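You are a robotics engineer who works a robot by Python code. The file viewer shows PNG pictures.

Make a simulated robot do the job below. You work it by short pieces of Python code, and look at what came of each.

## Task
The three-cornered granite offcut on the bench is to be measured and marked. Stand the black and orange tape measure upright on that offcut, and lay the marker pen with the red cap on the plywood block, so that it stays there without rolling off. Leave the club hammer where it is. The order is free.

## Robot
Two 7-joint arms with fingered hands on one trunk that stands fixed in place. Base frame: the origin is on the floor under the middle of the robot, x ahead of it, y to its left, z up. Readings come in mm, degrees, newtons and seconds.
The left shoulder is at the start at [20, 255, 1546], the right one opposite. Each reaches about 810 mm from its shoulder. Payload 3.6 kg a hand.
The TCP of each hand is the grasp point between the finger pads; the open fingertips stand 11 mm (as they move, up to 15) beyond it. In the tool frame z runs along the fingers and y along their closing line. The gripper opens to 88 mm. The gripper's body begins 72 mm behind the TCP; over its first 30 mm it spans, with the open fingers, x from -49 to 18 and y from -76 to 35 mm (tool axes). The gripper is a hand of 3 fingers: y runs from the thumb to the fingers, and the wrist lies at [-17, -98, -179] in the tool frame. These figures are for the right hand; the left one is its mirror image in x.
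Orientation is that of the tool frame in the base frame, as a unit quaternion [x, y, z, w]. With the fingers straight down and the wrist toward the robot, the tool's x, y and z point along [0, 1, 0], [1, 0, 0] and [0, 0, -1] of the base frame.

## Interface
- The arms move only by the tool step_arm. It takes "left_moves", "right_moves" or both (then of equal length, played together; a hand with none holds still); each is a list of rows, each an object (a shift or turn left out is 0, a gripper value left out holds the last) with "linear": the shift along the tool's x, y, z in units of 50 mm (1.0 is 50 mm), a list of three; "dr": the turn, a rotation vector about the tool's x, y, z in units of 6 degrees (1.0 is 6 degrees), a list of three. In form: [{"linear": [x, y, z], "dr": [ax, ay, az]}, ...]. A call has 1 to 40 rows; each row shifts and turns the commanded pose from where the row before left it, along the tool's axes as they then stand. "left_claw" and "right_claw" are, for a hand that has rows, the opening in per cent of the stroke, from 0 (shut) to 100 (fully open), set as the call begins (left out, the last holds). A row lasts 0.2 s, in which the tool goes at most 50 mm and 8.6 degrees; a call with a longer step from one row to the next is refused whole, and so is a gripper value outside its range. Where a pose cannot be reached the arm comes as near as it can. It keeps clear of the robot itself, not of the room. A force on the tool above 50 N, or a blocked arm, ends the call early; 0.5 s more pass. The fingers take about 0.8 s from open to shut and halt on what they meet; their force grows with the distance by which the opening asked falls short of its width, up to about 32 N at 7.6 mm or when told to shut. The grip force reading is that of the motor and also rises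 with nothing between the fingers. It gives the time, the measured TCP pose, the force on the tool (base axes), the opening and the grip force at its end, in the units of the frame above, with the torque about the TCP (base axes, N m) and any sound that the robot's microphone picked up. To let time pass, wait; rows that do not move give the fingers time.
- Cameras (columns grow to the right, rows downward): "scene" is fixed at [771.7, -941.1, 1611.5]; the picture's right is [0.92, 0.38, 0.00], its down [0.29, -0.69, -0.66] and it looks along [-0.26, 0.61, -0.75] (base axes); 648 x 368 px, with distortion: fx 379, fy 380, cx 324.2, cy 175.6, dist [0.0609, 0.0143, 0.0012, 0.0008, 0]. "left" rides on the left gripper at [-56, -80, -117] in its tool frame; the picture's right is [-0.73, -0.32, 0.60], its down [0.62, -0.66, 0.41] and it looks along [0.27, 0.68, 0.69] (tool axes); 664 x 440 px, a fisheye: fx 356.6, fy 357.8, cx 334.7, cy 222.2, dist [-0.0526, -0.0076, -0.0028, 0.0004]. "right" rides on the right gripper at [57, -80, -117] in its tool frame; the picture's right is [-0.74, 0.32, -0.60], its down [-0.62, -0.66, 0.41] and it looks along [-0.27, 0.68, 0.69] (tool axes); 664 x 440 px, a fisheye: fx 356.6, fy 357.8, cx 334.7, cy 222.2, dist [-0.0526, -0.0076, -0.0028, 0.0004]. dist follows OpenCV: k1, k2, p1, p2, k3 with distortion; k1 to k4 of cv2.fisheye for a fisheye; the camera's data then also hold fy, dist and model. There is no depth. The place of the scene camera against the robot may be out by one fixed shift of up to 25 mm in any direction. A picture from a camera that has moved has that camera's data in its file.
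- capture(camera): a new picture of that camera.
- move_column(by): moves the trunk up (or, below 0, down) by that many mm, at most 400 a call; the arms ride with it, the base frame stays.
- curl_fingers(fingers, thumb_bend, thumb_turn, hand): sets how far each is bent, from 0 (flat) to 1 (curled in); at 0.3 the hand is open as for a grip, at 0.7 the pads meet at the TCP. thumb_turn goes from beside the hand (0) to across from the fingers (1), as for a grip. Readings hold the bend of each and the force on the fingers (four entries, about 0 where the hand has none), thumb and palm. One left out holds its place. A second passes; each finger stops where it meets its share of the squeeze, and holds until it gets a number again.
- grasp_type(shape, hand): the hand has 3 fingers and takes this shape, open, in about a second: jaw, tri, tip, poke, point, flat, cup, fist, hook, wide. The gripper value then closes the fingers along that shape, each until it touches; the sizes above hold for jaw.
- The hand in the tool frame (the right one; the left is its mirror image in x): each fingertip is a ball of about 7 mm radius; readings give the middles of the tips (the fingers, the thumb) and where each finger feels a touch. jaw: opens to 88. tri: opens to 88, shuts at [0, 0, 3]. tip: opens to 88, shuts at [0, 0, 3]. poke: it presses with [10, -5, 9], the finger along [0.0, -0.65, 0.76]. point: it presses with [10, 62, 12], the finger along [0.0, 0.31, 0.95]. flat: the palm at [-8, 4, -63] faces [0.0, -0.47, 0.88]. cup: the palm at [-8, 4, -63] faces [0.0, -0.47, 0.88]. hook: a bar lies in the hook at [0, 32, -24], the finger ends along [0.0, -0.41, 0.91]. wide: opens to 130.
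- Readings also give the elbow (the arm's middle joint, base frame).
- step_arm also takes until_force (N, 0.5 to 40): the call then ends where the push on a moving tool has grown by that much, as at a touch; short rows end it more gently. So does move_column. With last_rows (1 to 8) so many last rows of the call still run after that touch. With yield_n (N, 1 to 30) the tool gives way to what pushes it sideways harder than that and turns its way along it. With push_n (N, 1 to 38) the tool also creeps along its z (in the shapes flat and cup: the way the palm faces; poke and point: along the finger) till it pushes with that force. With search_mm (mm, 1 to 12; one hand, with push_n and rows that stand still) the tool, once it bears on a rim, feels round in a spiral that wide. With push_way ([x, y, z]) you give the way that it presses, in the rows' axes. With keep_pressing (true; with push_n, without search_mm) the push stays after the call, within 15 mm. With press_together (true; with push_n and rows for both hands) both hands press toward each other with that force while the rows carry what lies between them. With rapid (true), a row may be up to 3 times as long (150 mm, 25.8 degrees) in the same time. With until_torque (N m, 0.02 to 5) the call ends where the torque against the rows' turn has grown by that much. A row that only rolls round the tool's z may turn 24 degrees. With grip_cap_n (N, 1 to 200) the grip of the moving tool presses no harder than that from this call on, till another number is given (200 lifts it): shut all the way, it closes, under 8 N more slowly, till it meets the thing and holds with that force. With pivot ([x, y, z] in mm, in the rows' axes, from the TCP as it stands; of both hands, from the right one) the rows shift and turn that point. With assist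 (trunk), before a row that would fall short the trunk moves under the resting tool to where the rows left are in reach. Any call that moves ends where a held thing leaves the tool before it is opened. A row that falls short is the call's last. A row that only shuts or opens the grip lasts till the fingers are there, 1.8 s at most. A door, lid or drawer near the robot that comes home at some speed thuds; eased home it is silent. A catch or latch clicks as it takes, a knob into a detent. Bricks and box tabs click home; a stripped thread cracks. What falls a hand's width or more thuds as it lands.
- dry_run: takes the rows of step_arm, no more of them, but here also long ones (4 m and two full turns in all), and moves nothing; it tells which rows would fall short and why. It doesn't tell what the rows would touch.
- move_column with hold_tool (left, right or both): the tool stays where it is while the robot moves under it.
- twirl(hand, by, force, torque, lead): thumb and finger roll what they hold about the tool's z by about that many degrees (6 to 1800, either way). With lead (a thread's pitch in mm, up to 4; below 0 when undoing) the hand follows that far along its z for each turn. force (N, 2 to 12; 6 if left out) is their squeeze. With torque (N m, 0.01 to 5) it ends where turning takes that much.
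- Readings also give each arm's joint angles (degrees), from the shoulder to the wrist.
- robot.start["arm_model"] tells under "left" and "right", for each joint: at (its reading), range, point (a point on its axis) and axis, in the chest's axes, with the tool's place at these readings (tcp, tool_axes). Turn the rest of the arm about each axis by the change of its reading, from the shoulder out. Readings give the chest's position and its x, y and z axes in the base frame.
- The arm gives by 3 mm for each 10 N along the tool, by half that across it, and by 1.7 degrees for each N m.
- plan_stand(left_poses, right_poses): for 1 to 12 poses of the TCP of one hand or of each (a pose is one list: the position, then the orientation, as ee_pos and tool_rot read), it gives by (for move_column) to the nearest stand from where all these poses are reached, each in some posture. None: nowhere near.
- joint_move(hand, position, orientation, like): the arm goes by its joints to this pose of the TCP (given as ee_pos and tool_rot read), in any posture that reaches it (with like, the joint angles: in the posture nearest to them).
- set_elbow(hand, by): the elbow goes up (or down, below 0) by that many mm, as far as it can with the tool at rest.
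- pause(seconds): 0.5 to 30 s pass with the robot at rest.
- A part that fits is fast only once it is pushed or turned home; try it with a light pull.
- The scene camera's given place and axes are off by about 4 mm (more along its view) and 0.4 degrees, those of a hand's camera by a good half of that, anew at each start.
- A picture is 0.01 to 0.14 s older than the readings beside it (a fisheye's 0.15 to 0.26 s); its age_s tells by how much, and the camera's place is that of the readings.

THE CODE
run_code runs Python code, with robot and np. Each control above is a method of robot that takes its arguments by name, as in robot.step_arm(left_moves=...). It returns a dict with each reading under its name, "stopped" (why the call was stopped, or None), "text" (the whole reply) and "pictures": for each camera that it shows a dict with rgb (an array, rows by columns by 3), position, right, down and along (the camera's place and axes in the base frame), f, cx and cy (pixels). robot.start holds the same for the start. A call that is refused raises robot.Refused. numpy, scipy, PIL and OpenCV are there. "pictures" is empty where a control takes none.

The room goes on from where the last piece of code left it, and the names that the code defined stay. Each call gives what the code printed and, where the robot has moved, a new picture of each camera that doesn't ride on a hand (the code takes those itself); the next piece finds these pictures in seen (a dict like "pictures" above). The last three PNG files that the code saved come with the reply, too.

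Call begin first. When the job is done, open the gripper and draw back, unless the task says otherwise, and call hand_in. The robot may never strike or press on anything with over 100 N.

Request:
begin()

```text
The code runs in /workdir/runs/start0.
clock: 0.0
left_ee_pos: [280.9, -55.8, 1078.6]
left_tool_rot: [0.707, 0.707, 0.0, -0.002]
left_force: [0.3, 0.6, 0.3]
left_wrist_torque: [0.04, -0.02, 0.01]
left_opening: 87.5
left_grasp_force: 0.1
left_shape: jaw
left_bend: [0.3, 0.3, 0.97]
left_finger forces: [0.0, 0.1, 0.1, 0.0, 0.0, 0.0]
left_fingertips: [[-9.3, 50.7, 3.2], [10.6, 51.5, 3.1], [0.0, -50.8, 0.2]]
left_joint angles: [18.3, 3.6, -78.5, 97.1, -17.7, -89.7, 78.0]
left_elbow: [123.2, 245.4, 1249.0]
right_ee_pos: [303.8, -348.5, 1019.3]
right_tool_rot: [0.707, 0.707, -0.001, -0.001]
right_force: [0.0, 0.2, -0.3]
right_wrist_torque: [0.02, -0.07, 0.01]
right_opening: 87.7
right_grasp_force: 0.1
right_shape: jaw
right_bend: [0.3, 0.3, 0.97]
right_finger forces: [0.0, 0.1, 0.0, 0.0, 0.1, 0.1]
right_fingertips: [[10.4, 50.8, 2.9], [-10.2, 50.5, 2.8], [0.1, -51.0, 1.6]]
right_joint angles: [-24.0, 36.0, -9.7, 106.3, 11.9, -40.1, 27.2]
right_elbow: [-55.3, -435.1, 1300.2]
trunk travel left (down, up): [-687.0, 70.0]
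chest position: [1.1, -2.5, 1544.8]
chest axes: [[1.0, -0.0004, -0.0023], [0.0004, 1.0, 0.0011], [0.0023, -0.0011, 1.0]]
at 0 s; pictures: scene
```

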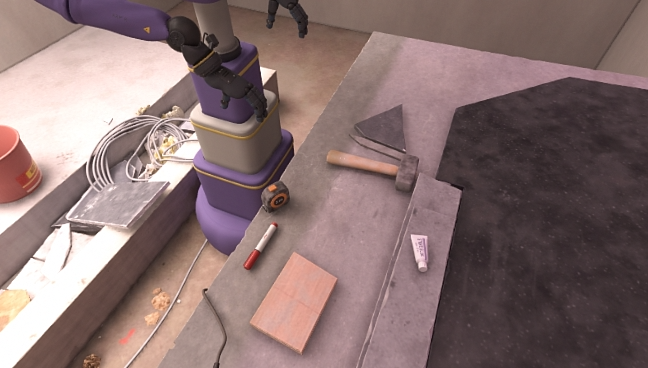

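```python
from PIL import Image
import cv2, json
print({k:(v if k not in('pictures','text') else '') for k,v in robot.start.items()})
def show(p,name,crop=None,s=2):
    im=Image.fromarray(p['rgb'])
    if crop: im=im.crop(crop)
    im=im.resize((int(im.width*s),int(im.height*s)),Image.LANCZOS); im.save(name)
r=robot.capture(camera='scene'); sc=r['pictures']['scene']
print({k:v for k,v in sc.items() if k!='rgb'})
show(sc,'scene.png',(200,70,480,368),4)
for c in ('left','right'):
    r=robot.capture(camera=c); p=r['pictures'][c]; show(p,c+'.png',None,1.5)
    print({k:v for k,v in p.items() if k!='rgb'})
```

```text
{'stopped': None, 'text': '', 'clock': 0.0, 'left_ee_pos': [280.9, -55.8, 1078.6], 'left_tool_rot': [0.707, 0.707, 0.0, -0.002], 'left_force': [0.3, 0.6, 0.3], 'left_wrist_torque': [0.04, -0.02, 0.01], 'left_opening': 87.5, 'left_grasp_force': 0.1, 'left_shape': 'jaw', 'left_bend': [0.3, 0.3, 0.97], 'left_finger forces': [0.0, 0.1, 0.1, 0.0, 0.0, 0.0], 'left_fingertips': [[-9.3, 50.7, 3.2], [10.6, 51.5, 3.1], [0.0, -50.8, 0.2]], 'left_joint angles': [18.3, 3.6, -78.5, 97.1, -17.7, -89.7, 78.0], 'left_elbow': [123.2, 245.4, 1249.0], 'right_ee_pos': [303.8, -348.5, 1019.3], 'right_tool_rot': [0.707, 0.707, -0.001, -0.001], 'right_force': [0.0, 0.2, -0.3], 'right_wrist_torque': [0.02, -0.07, 0.01], 'right_opening': 87.7, 'right_grasp_force': 0.1, 'right_shape': 'jaw', 'right_bend': [0.3, 0.3, 0.97], 'right_finger forces': [0.0, 0.1, 0.0, 0.0, 0.1, 0.1], 'right_fingertips': [[10.4, 50.8, 2.9], [-10.2, 50.5, 2.8], [0.1, -51.0, 1.6]], 'right_joint angles': [-24.0, 36.0, -9.7, 106.3, 11.9, -40.1, 27.2], 'right_elbow': [-55.3, -435.1, 1300.2], 'trunk travel left (down, up)': [-687.0, 70.0], 'chest position': [1.1, -2.5, 1544.8], 'chest axes': [[1.0, -0.0004, -0.0023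], [0.0004, 1.0, 0.0011], [0.0023, -0.0011, 1.0]], 'pictures': '', 'arm_model': {'left': {'at': [18.29, 3.64, -78.46, 97.11, -17.66, -89.68, 77.99], 'range': [[-66.0, 170.0], [-23.0, 147.0], [-147.0, 147.0], [2.0, 144.0], [-164.0, 164.0], [-115.0, 115.0], [-172.0, 172.0]], 'point': [[18.2, 188.2, 0.6], [18.2, 256.3, 0.5], [47.6, 262.1, -88.1], [122.4, 247.2, -294.9], [147.8, 155.4, -311.0], [180.9, -36.2, -287.0], [214.1, -36.2, -330.9]], 'axis': [[0.0, -1.0, 0.0011], [0.9491, 0.0003, 0.315], [-0.3144, -0.0624, 0.9472], [-0.9259, -0.1999, -0.3205], [-0.1689, 0.978, -0.1223], [-0.7798, -0.2084, -0.5903], [-0.6037, 0.0011, 0.7972]], 'slides': [False, False, False, False, False, False, False], 'tcp': [279.1, -53.1, -465.7], 'tool_axes': [[0.0004, 1.0, -0.0011], [1.0, -0.0004, 0.0024], [0.0024, -0.0011, -1.0]]}, 'right': {'at': [-24.04, 35.96, -9.69, 106.26, 11.87, -40.11, 27.23], 'range': [[-66.0, 170.0], [-23.0, 147.0], [-147.0, 147.0], [2.0, 144.0], [-164.0, 164.0], [-115.0, 115.0], [-172.0, 172.0]], 'point': [[18.2, -184.9, 1.0], [18.2, -253.0, 1.1], [-12.6, -308.0, -68.1], [-59.3, -432.4, -243.8], [23.1, -420.6, -292.9], [202.9, -362.8, -344.7], [236.1, -362.9, -388.5]], 'axis': [[0.0, -1.0, 0.0011], [-0.9137, 0.0004, 0.4064], [-0.329, -0.588, -0.739], [0.389, -0.7974, 0.4613], [0.9182, 0.295, -0.2645], [0.3653, -0.8886, 0.2773], [0.6035, -0.0007, -0.7974]], 'slides': [False, False, False, False, False, False, False], 'tcp': [301.1, -346.3, -523.4], 'tool_axes': [[-0.0005, 1.0, -0.0013], [1.0, 0.0005, 0.0021], [0.0021, -0.0013, -1.0]]}}}
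{'position': array([ 771.7, -941.1, 1611.5]), 'right': array([0.923 , 0.3848, 0.    ]), 'down': array([ 0.2878, -0.6905, -0.6636]), 'along': array([-0.2553,  0.6125, -0.7481]), 'f': 379.0, 'cx': 324.2, 'cy': 175.6, 'fy': 380.0, 'dist': array([0.0609, 0.0143, 0.0012, 0.0008, 0.    ]), 'model': 'radial', 'age_s': 0.089}
{'position': array([ 202. , -111.5, 1194.7]), 'right': array([-0.32  , -0.7339, -0.5991]), 'down': array([-0.6641,  0.6248, -0.4106]), 'along': array([ 0.6757,  0.2664, -0.6874]), 'f': 356.6, 'cx': 334.7, 'cy': 222.2, 'fy': 357.8, 'dist': array([-0.0526, -0.0076, -0.0028,  0.0004]), 'model': 'fisheye', 'age_s': 0.23}
{'position': array([ 223.9, -290.9, 1135.4]), 'right': array([ 0.3197, -0.7352,  0.5978]), 'down': array([-0.6644, -0.6238, -0.4118]), 'along': array([ 0.6756, -0.2655, -0.6879]), 'f': 356.6, 'cx': 334.7, 'cy': 222.2, 'fy': 357.8, 'dist': array([-0.0526, -0.0076, -0.0028,  0.0004]), 'model': 'fisheye', 'age_s': 0.153}
at 0 s; pictures: scene.png, left.png, right.png
```

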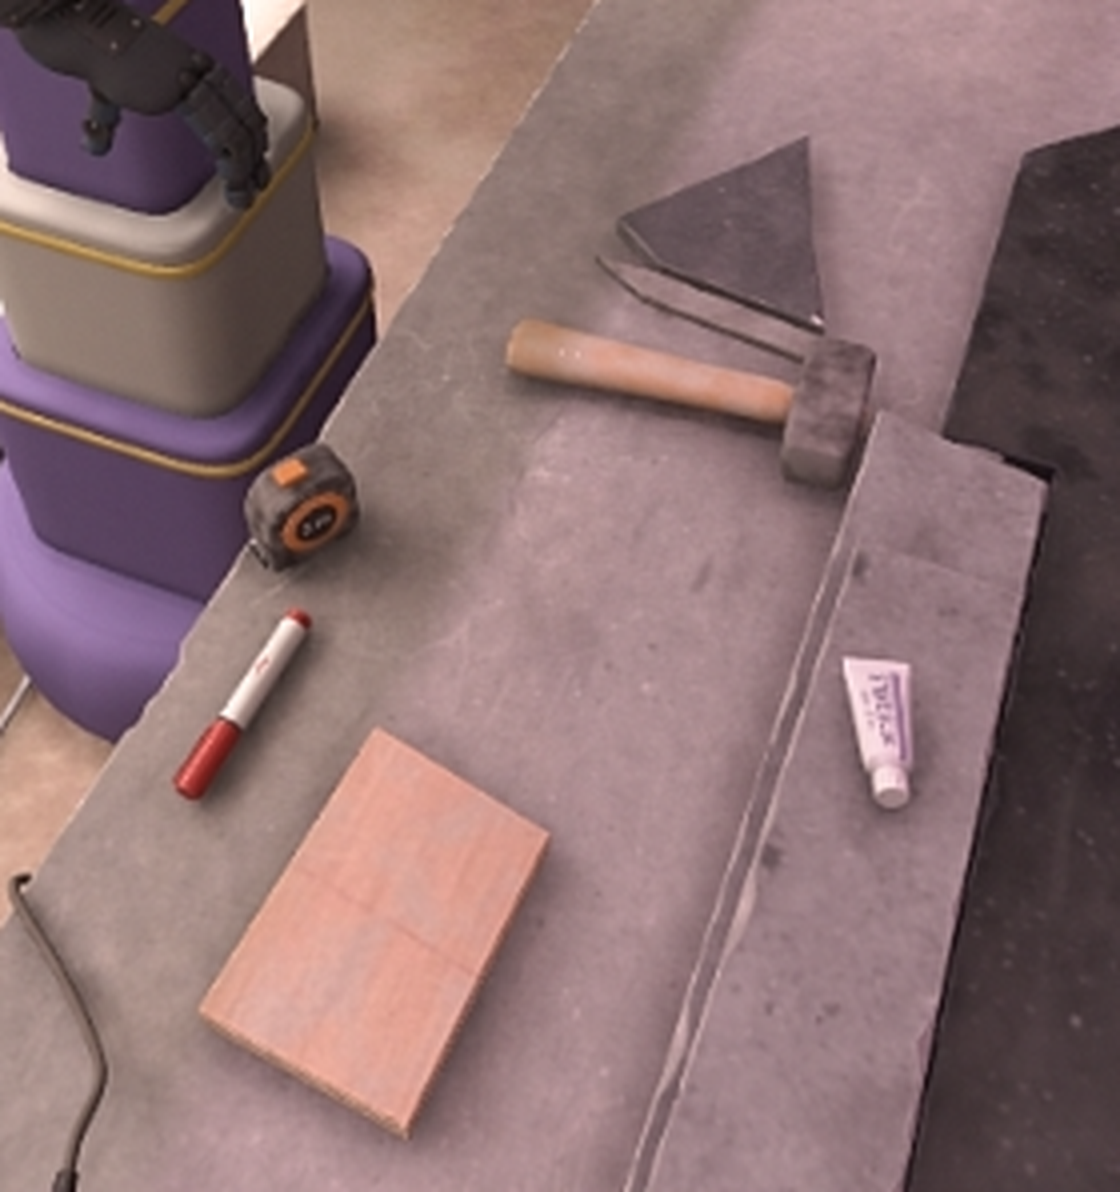

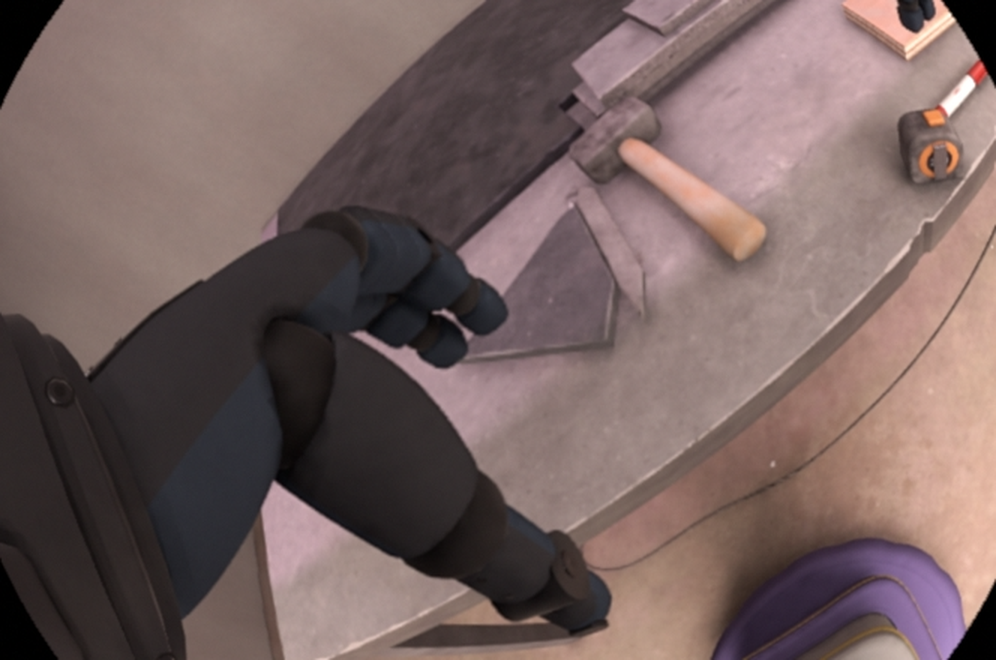

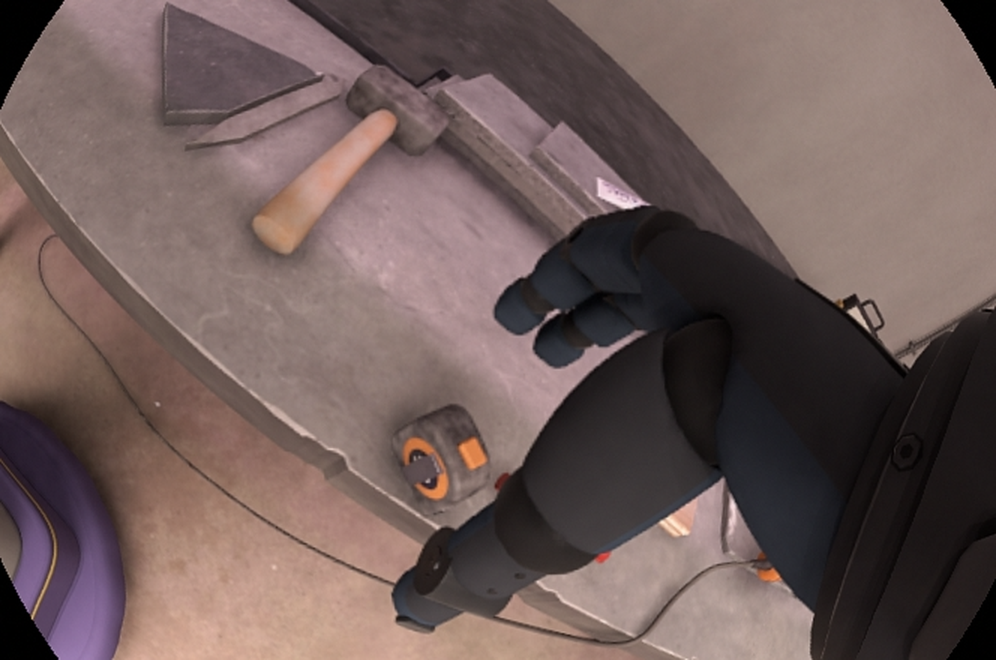

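```python
from scipy.spatial.transform import Rotation as Rot
P0={'scene':sc}
for c in ('left','right'):
    P0[c]=robot.capture(camera=c)['pictures'][c]
def Kmat(p): return np.array([[p['f'],0,p['cx']],[0,p.get('fy',p['f']),p['cy']],[0,0,1.]])
def Rmat(p): return np.array([p['right'],p['down'],p['along']],float)
def ray(p,uv):
    pt=np.array([[uv]],float)
    if p['model']=='fisheye': n=cv2.fisheye.undistortPoints(pt,Kmat(p),np.array(p['dist'],float).reshape(4,1))[0,0]
    else: n=cv2.undistortPoints(pt,Kmat(p),np.array(p['dist'],float))[0,0]
    d=Rmat(p).T@np.array([n[0],n[1],1]); return np.array(p['position'],float),d/np.linalg.norm(d)
def proj(p,X):
    X=np.atleast_2d(np.array(X,float)); Xc=(X-p['position'])@Rmat(p).T
    if p['model']=='fisheye':
        r=np.hypot(Xc[:,0],Xc[:,1]); th=np.arctan2(r,Xc[:,2]); k=p['dist']
        td=th*(1+k[0]*th**2+k[1]*th**4+k[2]*th**6+k[3]*th**8)
        return np.stack([p['f']*td*Xc[:,0]/np.maximum(r,1e-9)+p['cx'],p['fy']*td*Xc[:,1]/np.maximum(r,1e-9)+p['cy']],1)
    return cv2.projectPoints(Xc.reshape(-1,1,3),np.zeros(3),np.zeros(3),Kmat(p),np.array(p['dist'],float))[0].reshape(-1,2)
def onz(p,uv,z):
    o,d=ray(p,uv); return o+d*(z-o[2])/d[2]
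def tri(obs):
    A=np.zeros((3,3));b=np.zeros(3);rs=[ray(p,uv) for p,uv in obs]
    for o,d in rs:
        M=np.eye(3)-np.outer(d,d);A+=M;b+=M@o
    X=np.linalg.solve(A,b)
    return X.round(1),[round(float(np.linalg.norm(np.cross(X-o,d))),1) for o,d in rs]
S=lambda x,y:(P0['scene'],(x/4+200-0.375,y/4+70-0.375))
L=lambda x,y:(P0['left'],(x/1.5-.17,y/1.5-.17))
Rr=lambda x,y:(P0['right'],(x/1.5-.17,y/1.5-.17))
print('offcut A',tri([S(807,137),L(466,358),Rr(167,5)]),tri([L(466,358),Rr(167,5)]))
print('offcut B',tri([S(620,218),L(611,341),Rr(165,112)]),tri([L(611,341),Rr(165,112)]))
print('offcut C',tri([S(820,320),L(573,205),Rr(322,75)]),tri([L(573,205),Rr(322,75)]))
print('hammer end',tri([S(515,350),L(748,243),Rr(272,236)]),tri([L(748,243),Rr(272,236)]))
print('tape button',tri([S(289,471),L(935,117),Rr(472,453)]),tri([L(935,117),Rr(472,453)]))
print('block corner',tri([S(379,729),L(906,45)]))
print('block corner2',tri([S(549,833),L(844,3)]))
print('pen end',tri([S(299,618),Rr(503,482)]))
print('chisel tip',tri([S(597,258),L(644,312),Rr(187,147)]))
```

```text
offcut A (array([609.6, 104.2, 799.1]), [15.1, 10.7, 4.6]) (array([596.9,  91.7, 803.2]), [1.7, 1.7])
offcut B (array([497.5, -47. , 800. ]), [10.6, 6.2, 4.6]) (array([493.3, -51.6, 799.1]), [0.5, 0.5])
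offcut C (array([ 677.1, -102.5,  801.2]), [11.3, 4.2, 7.6]) (array([ 686.6, -104. ,  788.4]), [0.1, 0.1])
hammer end (array([ 476.8, -208.5,  799.1]), [4.4, 0.9, 5.2]) (array([ 483.4, -210.3,  787.6]), [1.7, 1.7])
tape button (array([ 400.4, -414.6,  854.8]), [4.6, 1.7, 3.0]) (array([ 399.8, -417.4,  852.7]), [0.5, 0.5])
block corner (array([ 520.7, -539.1,  807.9]), [5.6, 5.6])
block corner2 (array([ 638.9, -563.5,  808.8]), [6.4, 6.4])
pen end (array([ 434.6, -477.7,  792.5]), [4.1, 4.1])
chisel tip (array([495.6, -89.6, 794.3]), [8.2, 3.1, 8.3])
at 0 s; pictures: none, as the robot has not moved
```

```python
ST={'r':robot.start}
def pose(hand):
    r=ST['r']; return np.array(r[hand+'_ee_pos'],float),Rot.from_quat(r[hand+'_tool_rot'])
def rep(r,hand):
    ks=['ee_pos','tool_rot','force','wrist_torque','opening','grasp_force','finger forces','joint angles','elbow']
    print('stopped:',r['stopped'],'|',' '.join(f"{k}={r.get(hand+'_'+k)}" for k in ks))
    for l in r['text'].split('\n'):
        if not(l.startswith('left_') or l.startswith('right_') or l.startswith('chest') or l.startswith('clock') or l.startswith('trunk travel')): print('  >',l)
def mkrows(p0,R0,p1,R1,step=30,dstep=6):
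    rv=(R0.inv()*R1).as_rotvec()
    n=int(max(1,np.ceil(np.linalg.norm(p1-p0)/step),np.ceil(np.degrees(np.linalg.norm(rv))/dstep)))
    rows=[];R=R0
    for i in range(n):
        rows.append({'linear':(R.inv().apply((p1-p0)/n)/50).tolist(),'dr':(np.degrees(rv)/n/6).tolist()})
        R=R*Rot.from_rotvec(rv/n)
    return rows
def goto(hand,p1,R1=None,step=30,dstep=6,claw=None,quiet=False,dry=False,**kw):
    p0,R0=pose(hand)
    if R1 is None: R1=R0
    rows=mkrows(p0,R0,np.array(p1,float),R1,step,dstep)
    if dry:
        r=robot.dry_run(**{hand+'_moves':rows}); print(r['text']); return r
    assert len(rows)<=40,len(rows)
    a={hand+'_moves':rows}
    if claw is not None: a[hand+'_claw']=claw
    r=robot.step_arm(**a,**kw); ST['r']=r
    if not quiet or r['stopped']: rep(r,hand)
    return r
RD=Rot.from_matrix(np.array([[0,1,0],[1,0,0],[0,0,-1.]]).T)
def Rz(yaw,pitch=0,roll=0): return Rot.from_euler('z',yaw,degrees=True)*RD*Rot.from_euler('x',pitch,degrees=True)*Rot.from_euler('y',roll,degrees=True)
PIC={}
def cap(c,name,s=1.5,crop=None,save=True):
    p=robot.capture(camera=c)['pictures'][c]; PIC[name]=p
    if save: show(p,name+'.png',crop,s)
    return p
goto('right',[340,-500,960],Rz(0)); cap('right','a1',2)
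goto('right',[420,-630,960],Rz(0)); cap('right','a2',2)
```

```text
stopped: None | ee_pos=[341.3, -498.0, 960.6] tool_rot=[0.707, 0.707, 0.0, -0.001] force=[0.7, 0.1, 0.5] wrist_torque=[0.02, 0.01, 0.0] opening=87.7 grasp_force=0.1 finger forces=[0.0, 0.1, 0.0, 0.0, 0.0, 0.1] joint angles=[-1.4, 54.0, -36.2, 68.6, 52.9, -10.3, 9.0] elbow=[38.5, -494.5, 1346.8]
  > right joints allow a turn about the tool's z of: [160.0, 0.0]
stopped: None | ee_pos=[396.2, -590.5, 960.7] tool_rot=[0.706, 0.708, -0.001, 0.001] force=[0.5, 0.2, -0.3] wrist_torque=[0.01, 0.0, 0.02] opening=87.7 grasp_force=0.0 finger forces=[0.0, 0.0, 0.0, 0.0, 0.0, 0.0] joint angles=[28.1, 38.2, -24.9, 11.8, 115.4, -32.5, -84.4] elbow=[164.4, -438.8, 1335.2]
  > right hand out of reach, approached as far as the arm can: row 5 (row 5: the arm is stretched; short by 21.0 mm and 0.0 degrees)
  > right joints allow a turn about the tool's z of: [0.0, 0.0]
at 5 s; pictures: scene, a1.png, a2.png
```

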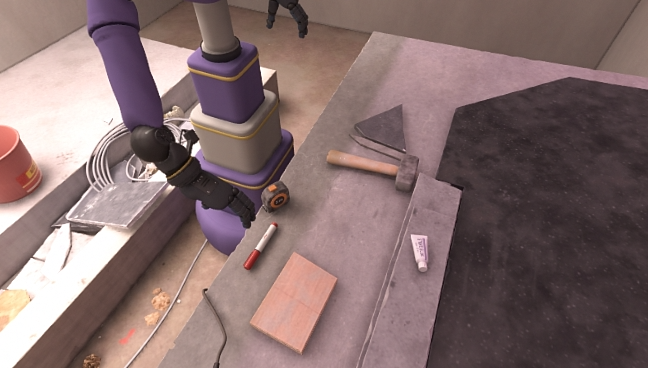

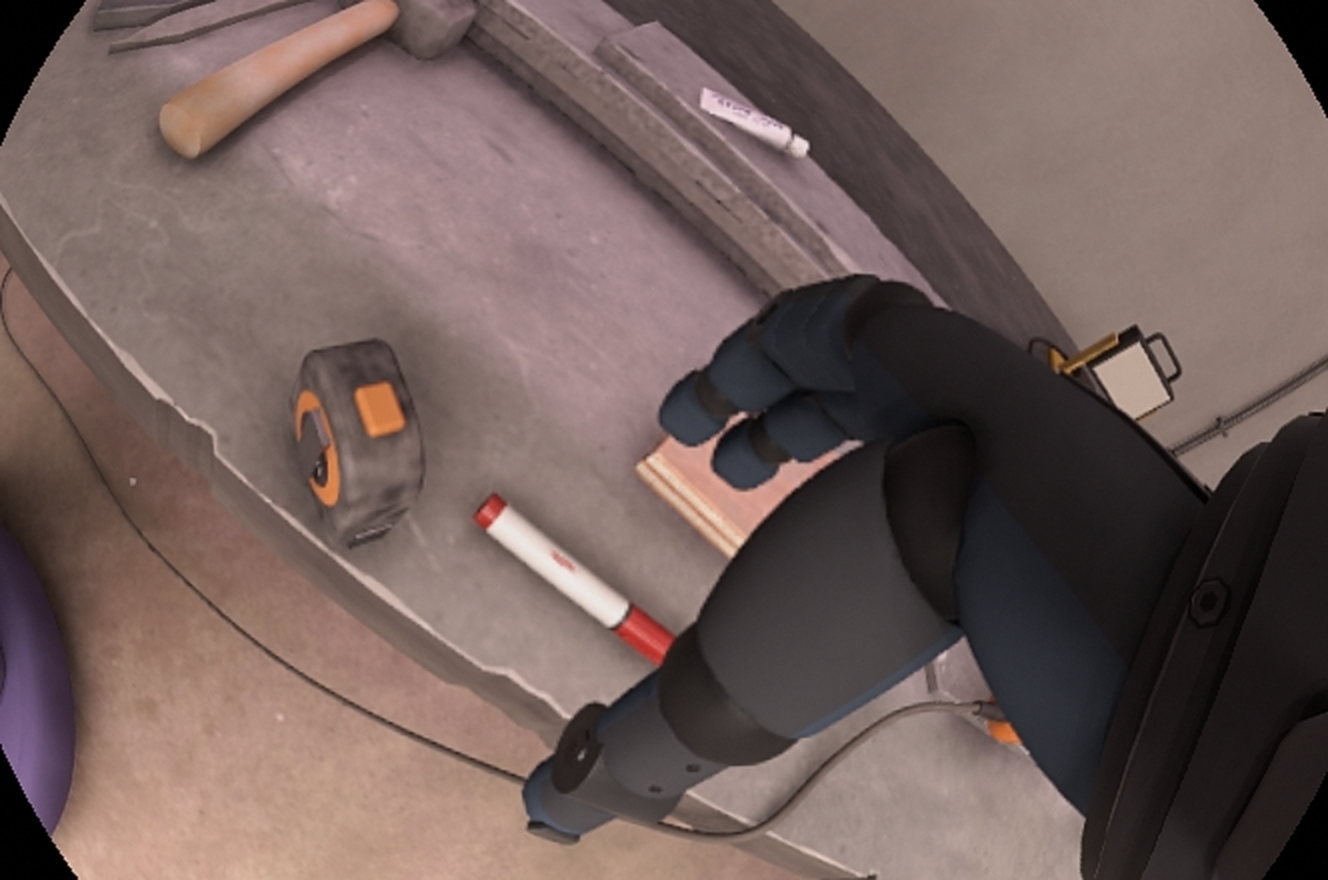

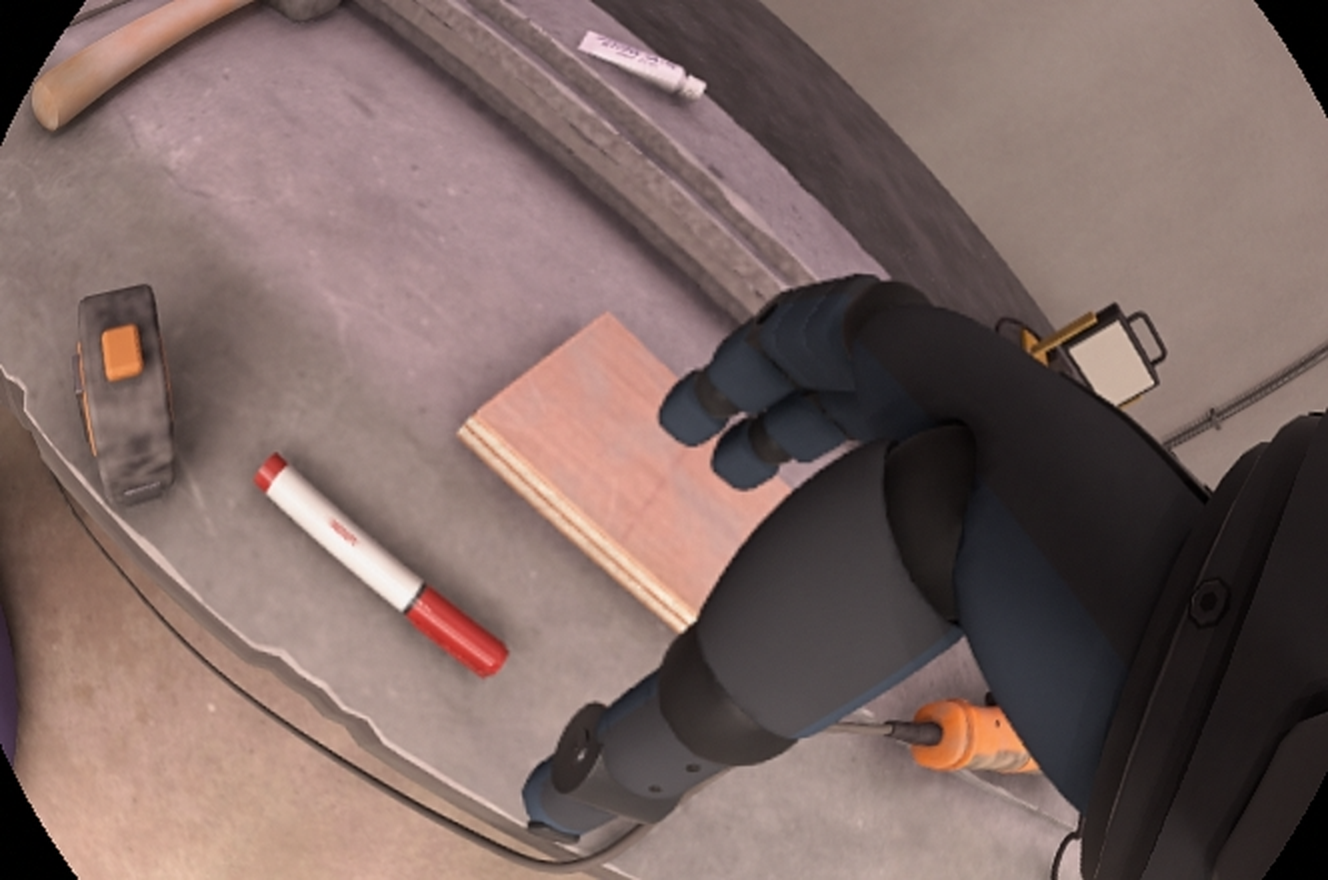

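```python
def O(n,x,y,s=2): return (PIC[n],((x+.5)/s-.5,(y+.5)/s-.5))
print('pen end',tri([O('a1',489,511),O('a2',269,471)]))
print('pen ring',tri([O('a1',624,617),O('a2',415,598)]))
print('block corner top',tri([O('a1',643,459),O('a2',466,420)]))
print('block corner bot',tri([O('a1',637,471),O('a2',459,434)]))
print('button',tri([O('a1',380,408),O('a2',122,351)]),tri([O('a1',380,408),O('a2',122,351),Rr(472,453),L(935,117)]))
print('hook',tri([O('a1',370,535),O('a2',143,491)]))
print('tube cap',tri([O('a1',799,147),O('a2',695,89)]))
print('edge notch',tri([O('a1',213,432),O('a2',22,388)]),tri([O('a1',500,668),O('a2',277,652)]))
q=lambda R:R.as_quat().tolist()
for yaw in (0,30,50):
  print(yaw,robot.plan_stand(right_poses=[[425,-540,790]+q(Rz(0)),[560,-650,820]+q(Rz(0)),[400,-400,830]+q(Rz(-40)),[580,-20,850]+q(Rz(yaw))])['text'])
```

```text
pen end (array([ 433.5, -486.4,  787.7]), [0.2, 0.2])
pen ring (array([ 429.2, -570.6,  791.7]), [0.1, 0.1])
block corner top (array([ 521.9, -543.6,  788.3]), [0.0, 0.0])
block corner bot (array([ 515.8, -545.2,  783.9]), [0.0, 0.0])
button (array([ 403.2, -420.6,  845.6]), [0.7, 0.7]) (array([ 402.7, -420.9,  847.4]), [0.5, 1.1, 1.2, 1.2])
hook (array([ 386.7, -447.2,  784.5]), [0.2, 0.2])
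tube cap (array([ 804.5, -510.6,  875.8]), [1.1, 1.1])
edge notch (array([ 375.7, -360.5,  778.9]), [0.9, 0.9]) (array([ 377.6, -534.1,  767.6]), [1.2, 1.2])
0 by: None
30 by: None
50 by: None
at 5 s; pictures: scene
```

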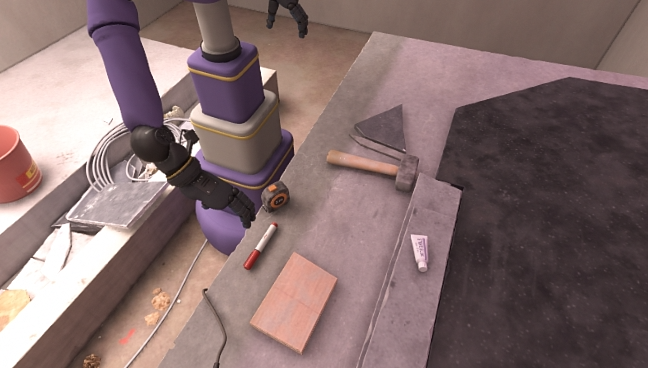

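```python
goto('right',[340,-480,1000],Rz(0))
for nm,ps in dict(pen=[428,-550,790]+q(Rz(0)),pen2=[428,-550,790]+q(Rz(-5)),blk0=[560,-630,820]+q(Rz(0)),blk1=[560,-630,820]+q(Rz(-15)),blk2=[560,-630,820]+q(Rz(-35)),tape=[405,-410,830]+q(Rz(-30)),off0=[580,-20,850]+q(Rz(0)),off1=[580,-20,850]+q(Rz(25))).items():
    print(nm,robot.plan_stand(right_poses=[ps])['text'])
print(robot.plan_stand(right_poses=[[428,-550,790]+q(Rz(-5)),[560,-630,820]+q(Rz(-25)),[405,-410,830]+q(Rz(-30)),[580,-20,850]+q(Rz(25))])['text'])
```

```text
stopped: None | ee_pos=[335.4, -481.0, 1001.9] tool_rot=[0.708, 0.707, 0.001, 0.001] force=[-0.6, 0.7, 0.1] wrist_torque=[0.0, 0.02, -0.02] opening=87.7 grasp_force=0.0 finger forces=[0.1, 0.0, 0.0, 0.0, 0.0, 0.0] joint angles=[-12.8, 55.1, -21.3, 83.7, 38.3, -19.8, 20.3] elbow=[4.4, -506.4, 1356.0]
  > right joints allow a turn about the tool's z of: [200.0, -10.0]
pen by: -400.0
pen2 by: -400.0
blk0 by: -600.0
blk1 by: -600.0
blk2 by: -600.0
tape by: -200.0
off0 by: -400.0
off1 by: -400.0
by: -400.0
at 8 s; pictures: scene
```

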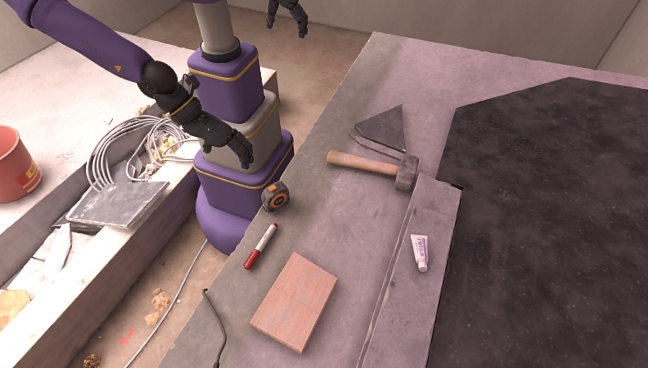

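```python
goto('left',[340,120,1050],Rz(0))
r=robot.move_column(by=-200,hold_tool='both'); ST['r']=r; print(r['text'])
cap('left','b1',2)
```

```text
stopped: None | ee_pos=[340.3, 123.4, 1050.2] tool_rot=[0.707, 0.707, 0.0, -0.002] force=[-0.7, 0.8, 0.5] wrist_torque=[0.0, -0.02, 0.01] opening=87.5 grasp_force=0.1 finger forces=[0.0, 0.0, 0.1, 0.0, 0.1, 0.1] joint angles=[18.9, 32.2, -70.1, 107.6, -7.3, -71.9, 75.3] elbow=[119.4, 398.2, 1284.0]
  > left joints allow a turn about the tool's z of: [80.0, -80.0]
clock: 13.6
left_ee_pos: [339.4, 123.4, 1050.2]
left_tool_rot: [0.708, 0.707, 0.001, -0.001]
left_force: [-1.0, -0.1, -0.5]
left_wrist_torque: [0.02, 0.0, 0.01]
left_opening: 87.5
left_grasp_force: 0.1
left_shape: jaw
left_bend: [0.3, 0.3, 0.97]
left_finger forces: [0.0, 0.0, 0.0, 0.0, 0.0, 0.0]
left_fingertips: [[-9.3, 50.7, 3.2], [10.6, 51.5, 3.1], [0.0, -50.8, 0.2]]
left_joint angles: [32.8, 32.5, -60.2, 139.1, 10.7, -107.3, 68.0]
left_elbow: [183.8, 398.9, 1116.1]
right_ee_pos: [337.0, -480.6, 1002.2]
right_tool_rot: [0.708, 0.707, 0.001, 0.001]
right_force: [0.4, -0.2, 0.1]
right_wrist_torque: [-0.01, 0.02, -0.03]
right_opening: 87.7
right_grasp_force: 0.1
right_shape: jaw
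right_bend: [0.3, 0.3, 0.97]
right_finger forces: [0.1, 0.0, 0.0, 0.0, 0.1, 0.0]
right_fingertips: [[10.4, 50.8, 2.9], [-10.2, 50.5, 2.8], [0.1, -51.0, 1.6]]
right_joint angles: [-54.9, 70.2, 32.1, 118.6, 50.0, -38.6, 28.0]
right_elbow: [-33.9, -552.9, 1276.1]
trunk travel left (down, up): [-487.0, 270.0]
chest position: [12.9, -1.6, 1345.7]
chest axes: [[0.9996, 0.0, -0.0286], [0.0, 1.0, 0.0009], [0.0286, -0.0009, 0.9996]]
at 14 s; pictures: scene, b1.png
```

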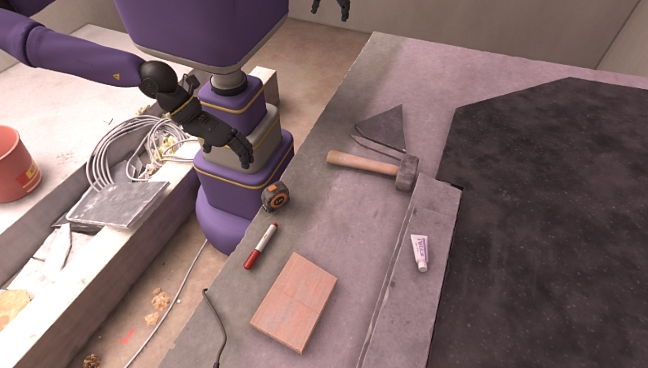

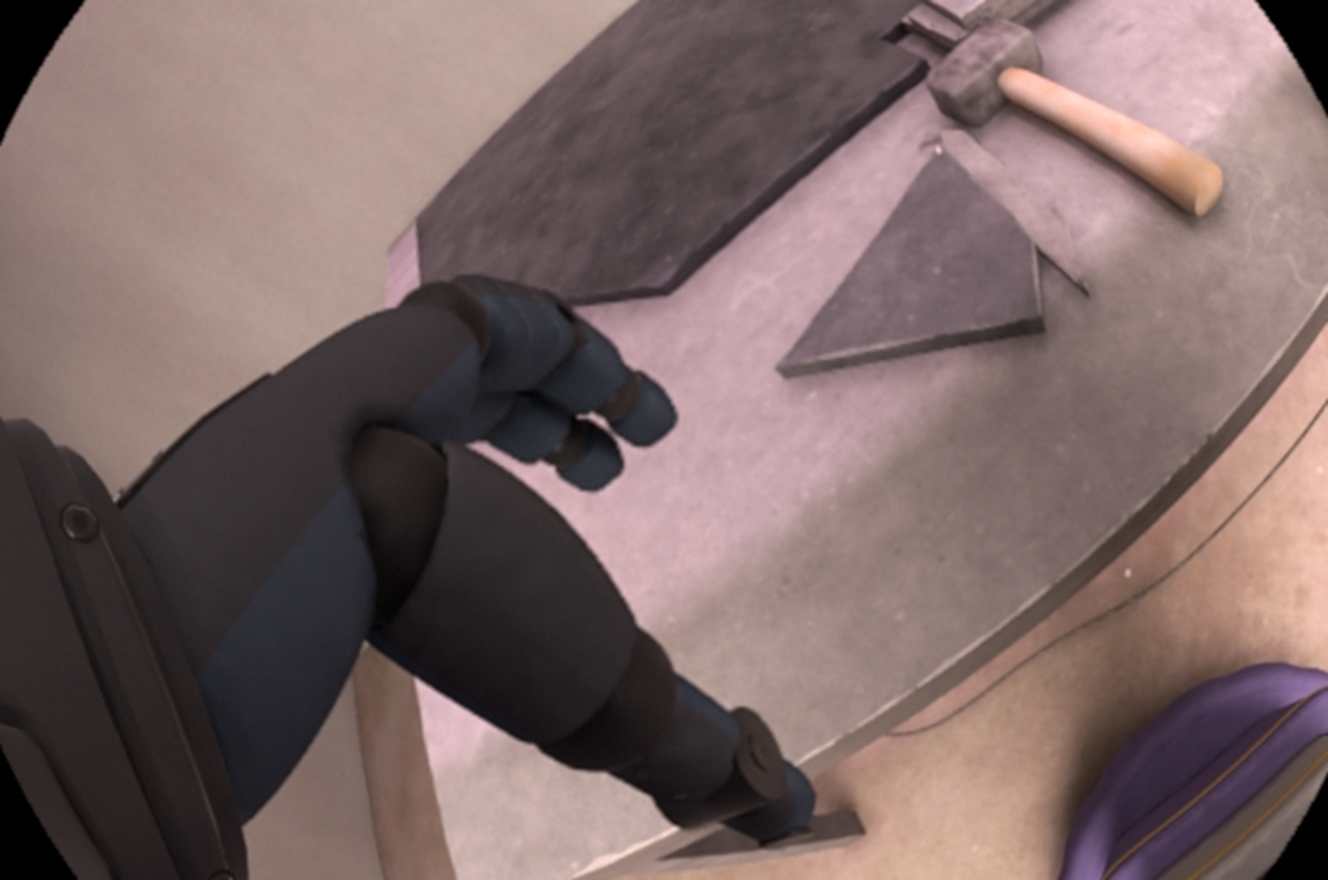

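```python
goto('left',[500,140,940],Rz(0)); cap('left','b2',2)
goto('left',[520,50,940],Rz(-15)); cap('left','b3',2)
```

```text
stopped: None | ee_pos=[500.1, 138.2, 940.4] tool_rot=[0.708, 0.706, -0.002, 0.001] force=[-0.3, -0.4, -0.9] wrist_torque=[-0.02, 0.05, -0.01] opening=87.5 grasp_force=0.0 finger forces=[0.1, 0.0, 0.0, 0.1, 0.0, 0.1] joint angles=[37.4, 27.6, -58.3, 96.5, 13.9, -72.2, 57.3] elbow=[211.1, 376.9, 1121.3]
  > left joints allow a turn about the tool's z of: [140.0, -130.0]
stopped: None | ee_pos=[520.4, 50.5, 939.8] tool_rot=[0.792, 0.61, 0.002, 0.002] force=[-0.6, -0.8, 0.0] wrist_torque=[0.02, 0.01, 0.02] opening=87.5 grasp_force=0.0 finger forces=[0.1, 0.0, 0.1, 0.0, 0.1, 0.0] joint angles=[44.2, 16.6, -63.8, 84.3, 18.2, -64.8, 46.6] elbow=[248.3, 316.3, 1128.2]
  > left joints allow a turn about the tool's z of: [100.0, -100.0]
at 17 s; pictures: scene, b2.png, b3.png
```

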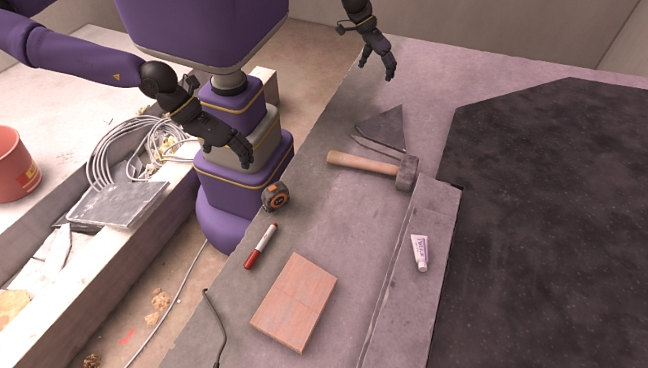

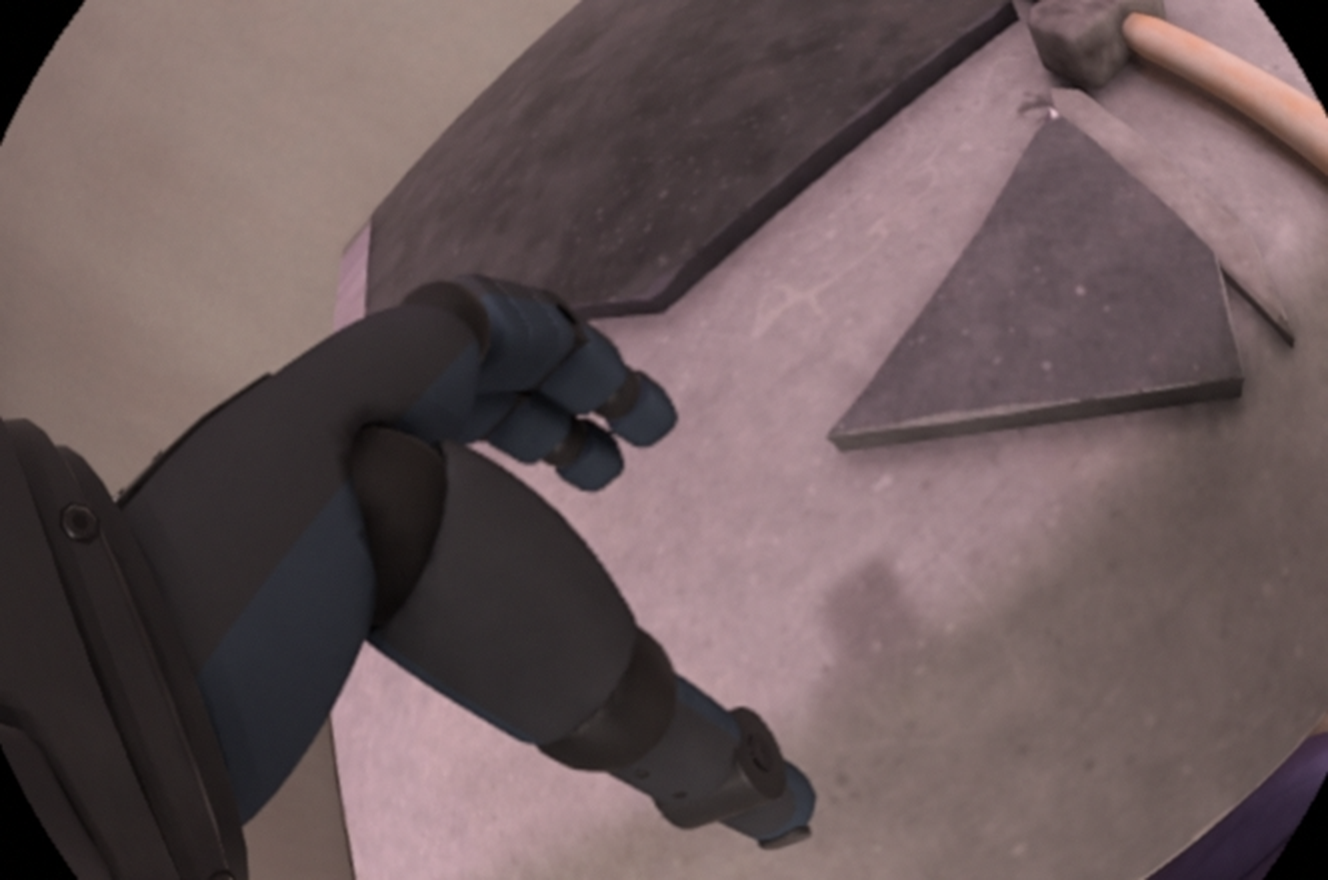

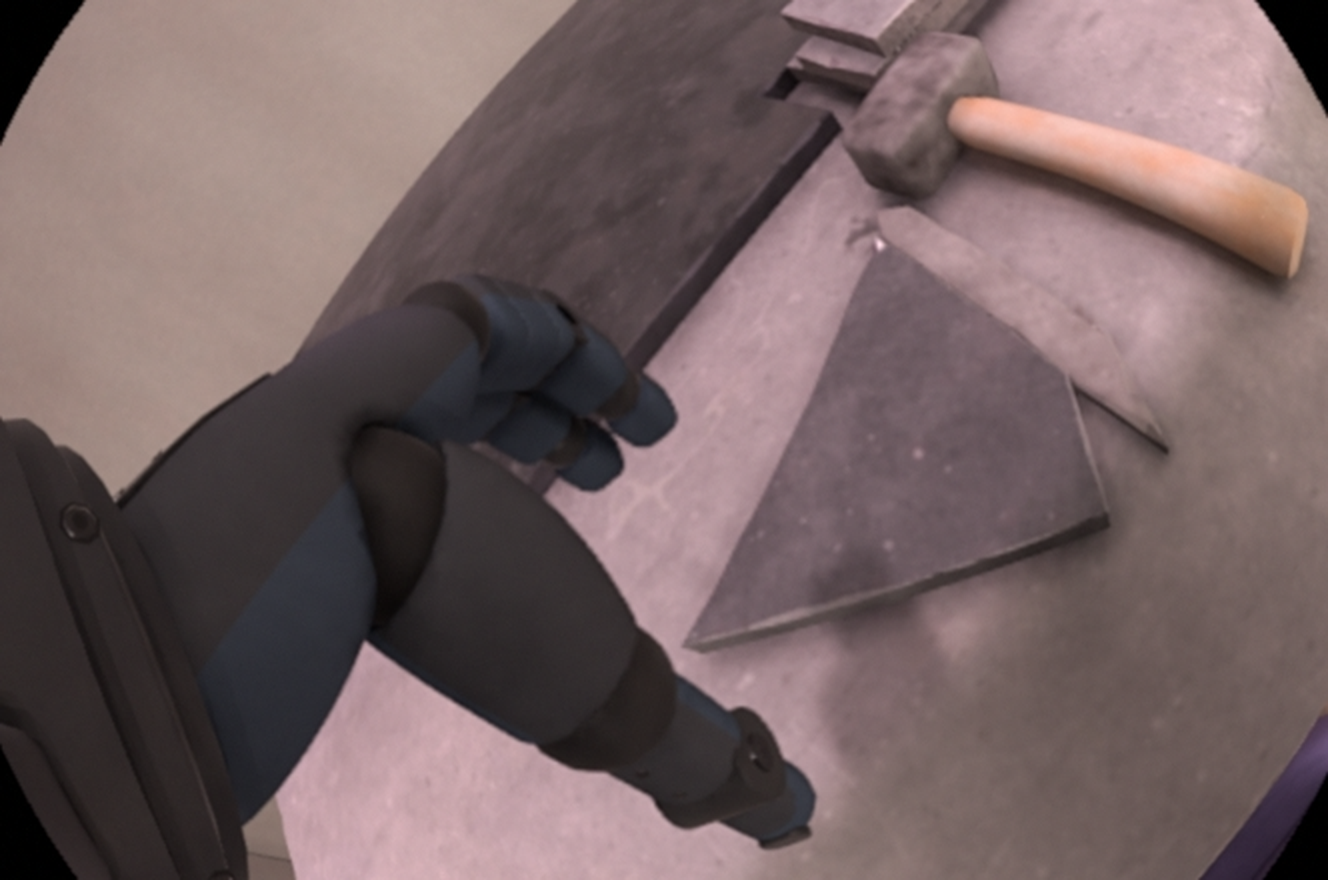

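```python
print('A top',tri([O('b1',777,368),O('b2',829,436),O('b3',684,645),L(466,358),Rr(167,5)]))
print('B top',tri([O('b1',1042,316),O('b2',1242,378),O('b3',1107,513),L(611,341),Rr(165,112)]))
print('B bot',tri([O('b1',1044,331),O('b2',1241,397),O('b3',1110,526),Rr(165,123)]))
print('C top',tri([O('b1',938,150),O('b2',1053,114),O('b3',879,244),Rr(320,76)]))
print('D top',tri([O('b1',1034,243),O('b2',1217,254),O('b3',1068,375)]))
print('spot',tri([O('b1',937,270),O('b2',1080,290),O('b3',919,454)]))
print('sliver tip',tri([O('b1',1088,295),O('b2',1293,345),O('b3',1168,452),Rr(186,150)]))
goto('left',[400,380,1050],Rz(15))
```

```text
A top (array([620.7, 111. , 784.5]), [3.6, 2.7, 4.0, 9.1, 2.7])
B top (array([499.7, -48.9, 793.4]), [2.8, 2.5, 1.6, 2.8, 1.9])
B bot (array([500.3, -48.2, 779.2]), [1.8, 0.8, 2.7, 0.9])
C top (array([ 682.5, -105.1,  792.1]), [2.2, 1.5, 1.3, 2.6])
D top (array([546.6, -86. , 798.1]), [0.3, 1.6, 1.7])
spot (array([581.2, -21.6, 801.2]), [0.8, 1.9, 2.3])
sliver tip (array([496.1, -88.6, 779.5]), [2.9, 1.2, 2.7, 1.5])
stopped: None | ee_pos=[399.7, 381.6, 1049.5] tool_rot=[0.61, 0.792, -0.002, -0.002] force=[0.0, -0.3, -0.3] wrist_torque=[0.0, -0.01, 0.0] opening=87.5 grasp_force=0.1 finger forces=[0.1, 0.1, 0.0, 0.1, 0.0, 0.0] joint angles=[22.8, 78.4, -40.3, 128.2, 35.2, -66.4, 70.0] elbow=[80.4, 557.8, 1276.9]
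  > left joints allow a turn about the tool's z of: [230.0, -100.0]
at 20 s; pictures: scene
```

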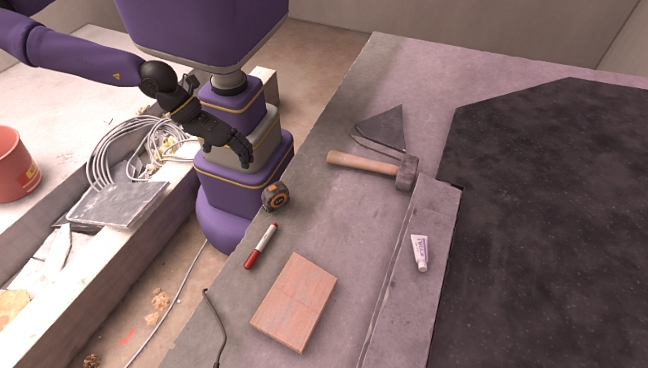

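```python
goto('right',[420,-500,980],Rz(-15))
r=robot.move_column(by=-200,hold_tool='both'); ST['r']=r; print(r['text'])
cap('right','c1',2)
```

```text
stopped: None | ee_pos=[420.7, -497.8, 981.1] tool_rot=[0.793, 0.61, 0.0, -0.003] force=[0.7, -0.3, 0.1] wrist_torque=[-0.02, -0.01, 0.02] opening=87.7 grasp_force=0.1 finger forces=[0.1, 0.0, 0.0, 0.0, 0.0, 0.0] joint angles=[-6.5, 68.5, -8.4, 103.9, 41.1, -49.6, 41.9] elbow=[43.5, -542.6, 1225.7]
  > right joints allow a turn about the tool's z of: [90.0, -180.0]
clock: 24.6
left_ee_pos: [399.1, 380.9, 1050.2]
left_tool_rot: [0.61, 0.792, 0.0, -0.002]
left_force: [-0.5, 0.5, -0.4]
left_wrist_torque: [0.01, 0.01, 0.03]
left_opening: 87.5
left_grasp_force: 0.1
left_shape: jaw
left_bend: [0.3, 0.3, 0.97]
left_finger forces: [0.0, 0.0, 0.0, 0.0, 0.0, 0.0]
left_fingertips: [[-9.3, 50.7, 3.2], [10.6, 51.5, 3.1], [0.0, -50.8, 0.2]]
left_joint angles: [48.2, 91.6, -19.3, 138.4, 73.7, -85.4, 61.8]
left_elbow: [95.4, 566.3, 1156.3]
right_ee_pos: [421.0, -498.5, 982.0]
right_tool_rot: [0.792, 0.61, 0.002, -0.002]
right_force: [0.0, 0.5, -0.3]
right_wrist_torque: [-0.04, -0.02, 0.05]
right_opening: 87.7
right_grasp_force: 0.0
right_shape: jaw
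right_bend: [0.3, 0.3, 0.97]
right_finger forces: [0.0, 0.1, 0.1, 0.0, 0.0, 0.0]
right_fingertips: [[10.4, 50.8, 2.9], [-10.2, 50.5, 2.8], [0.1, -51.0, 1.6]]
right_joint angles: [-23.3, 72.6, 46.4, 122.5, 63.8, -78.5, 33.9]
right_elbow: [52.7, -559.5, 1069.9]
trunk travel left (down, up): [-287.0, 470.0]
chest position: [58.0, -1.3, 1144.8]
chest axes: [[0.9897, 0.0, -0.1431], [0.0, 1.0, 0.0002], [0.1431, -0.0002, 0.9897]]
at 25 s; pictures: scene, c1.png
```

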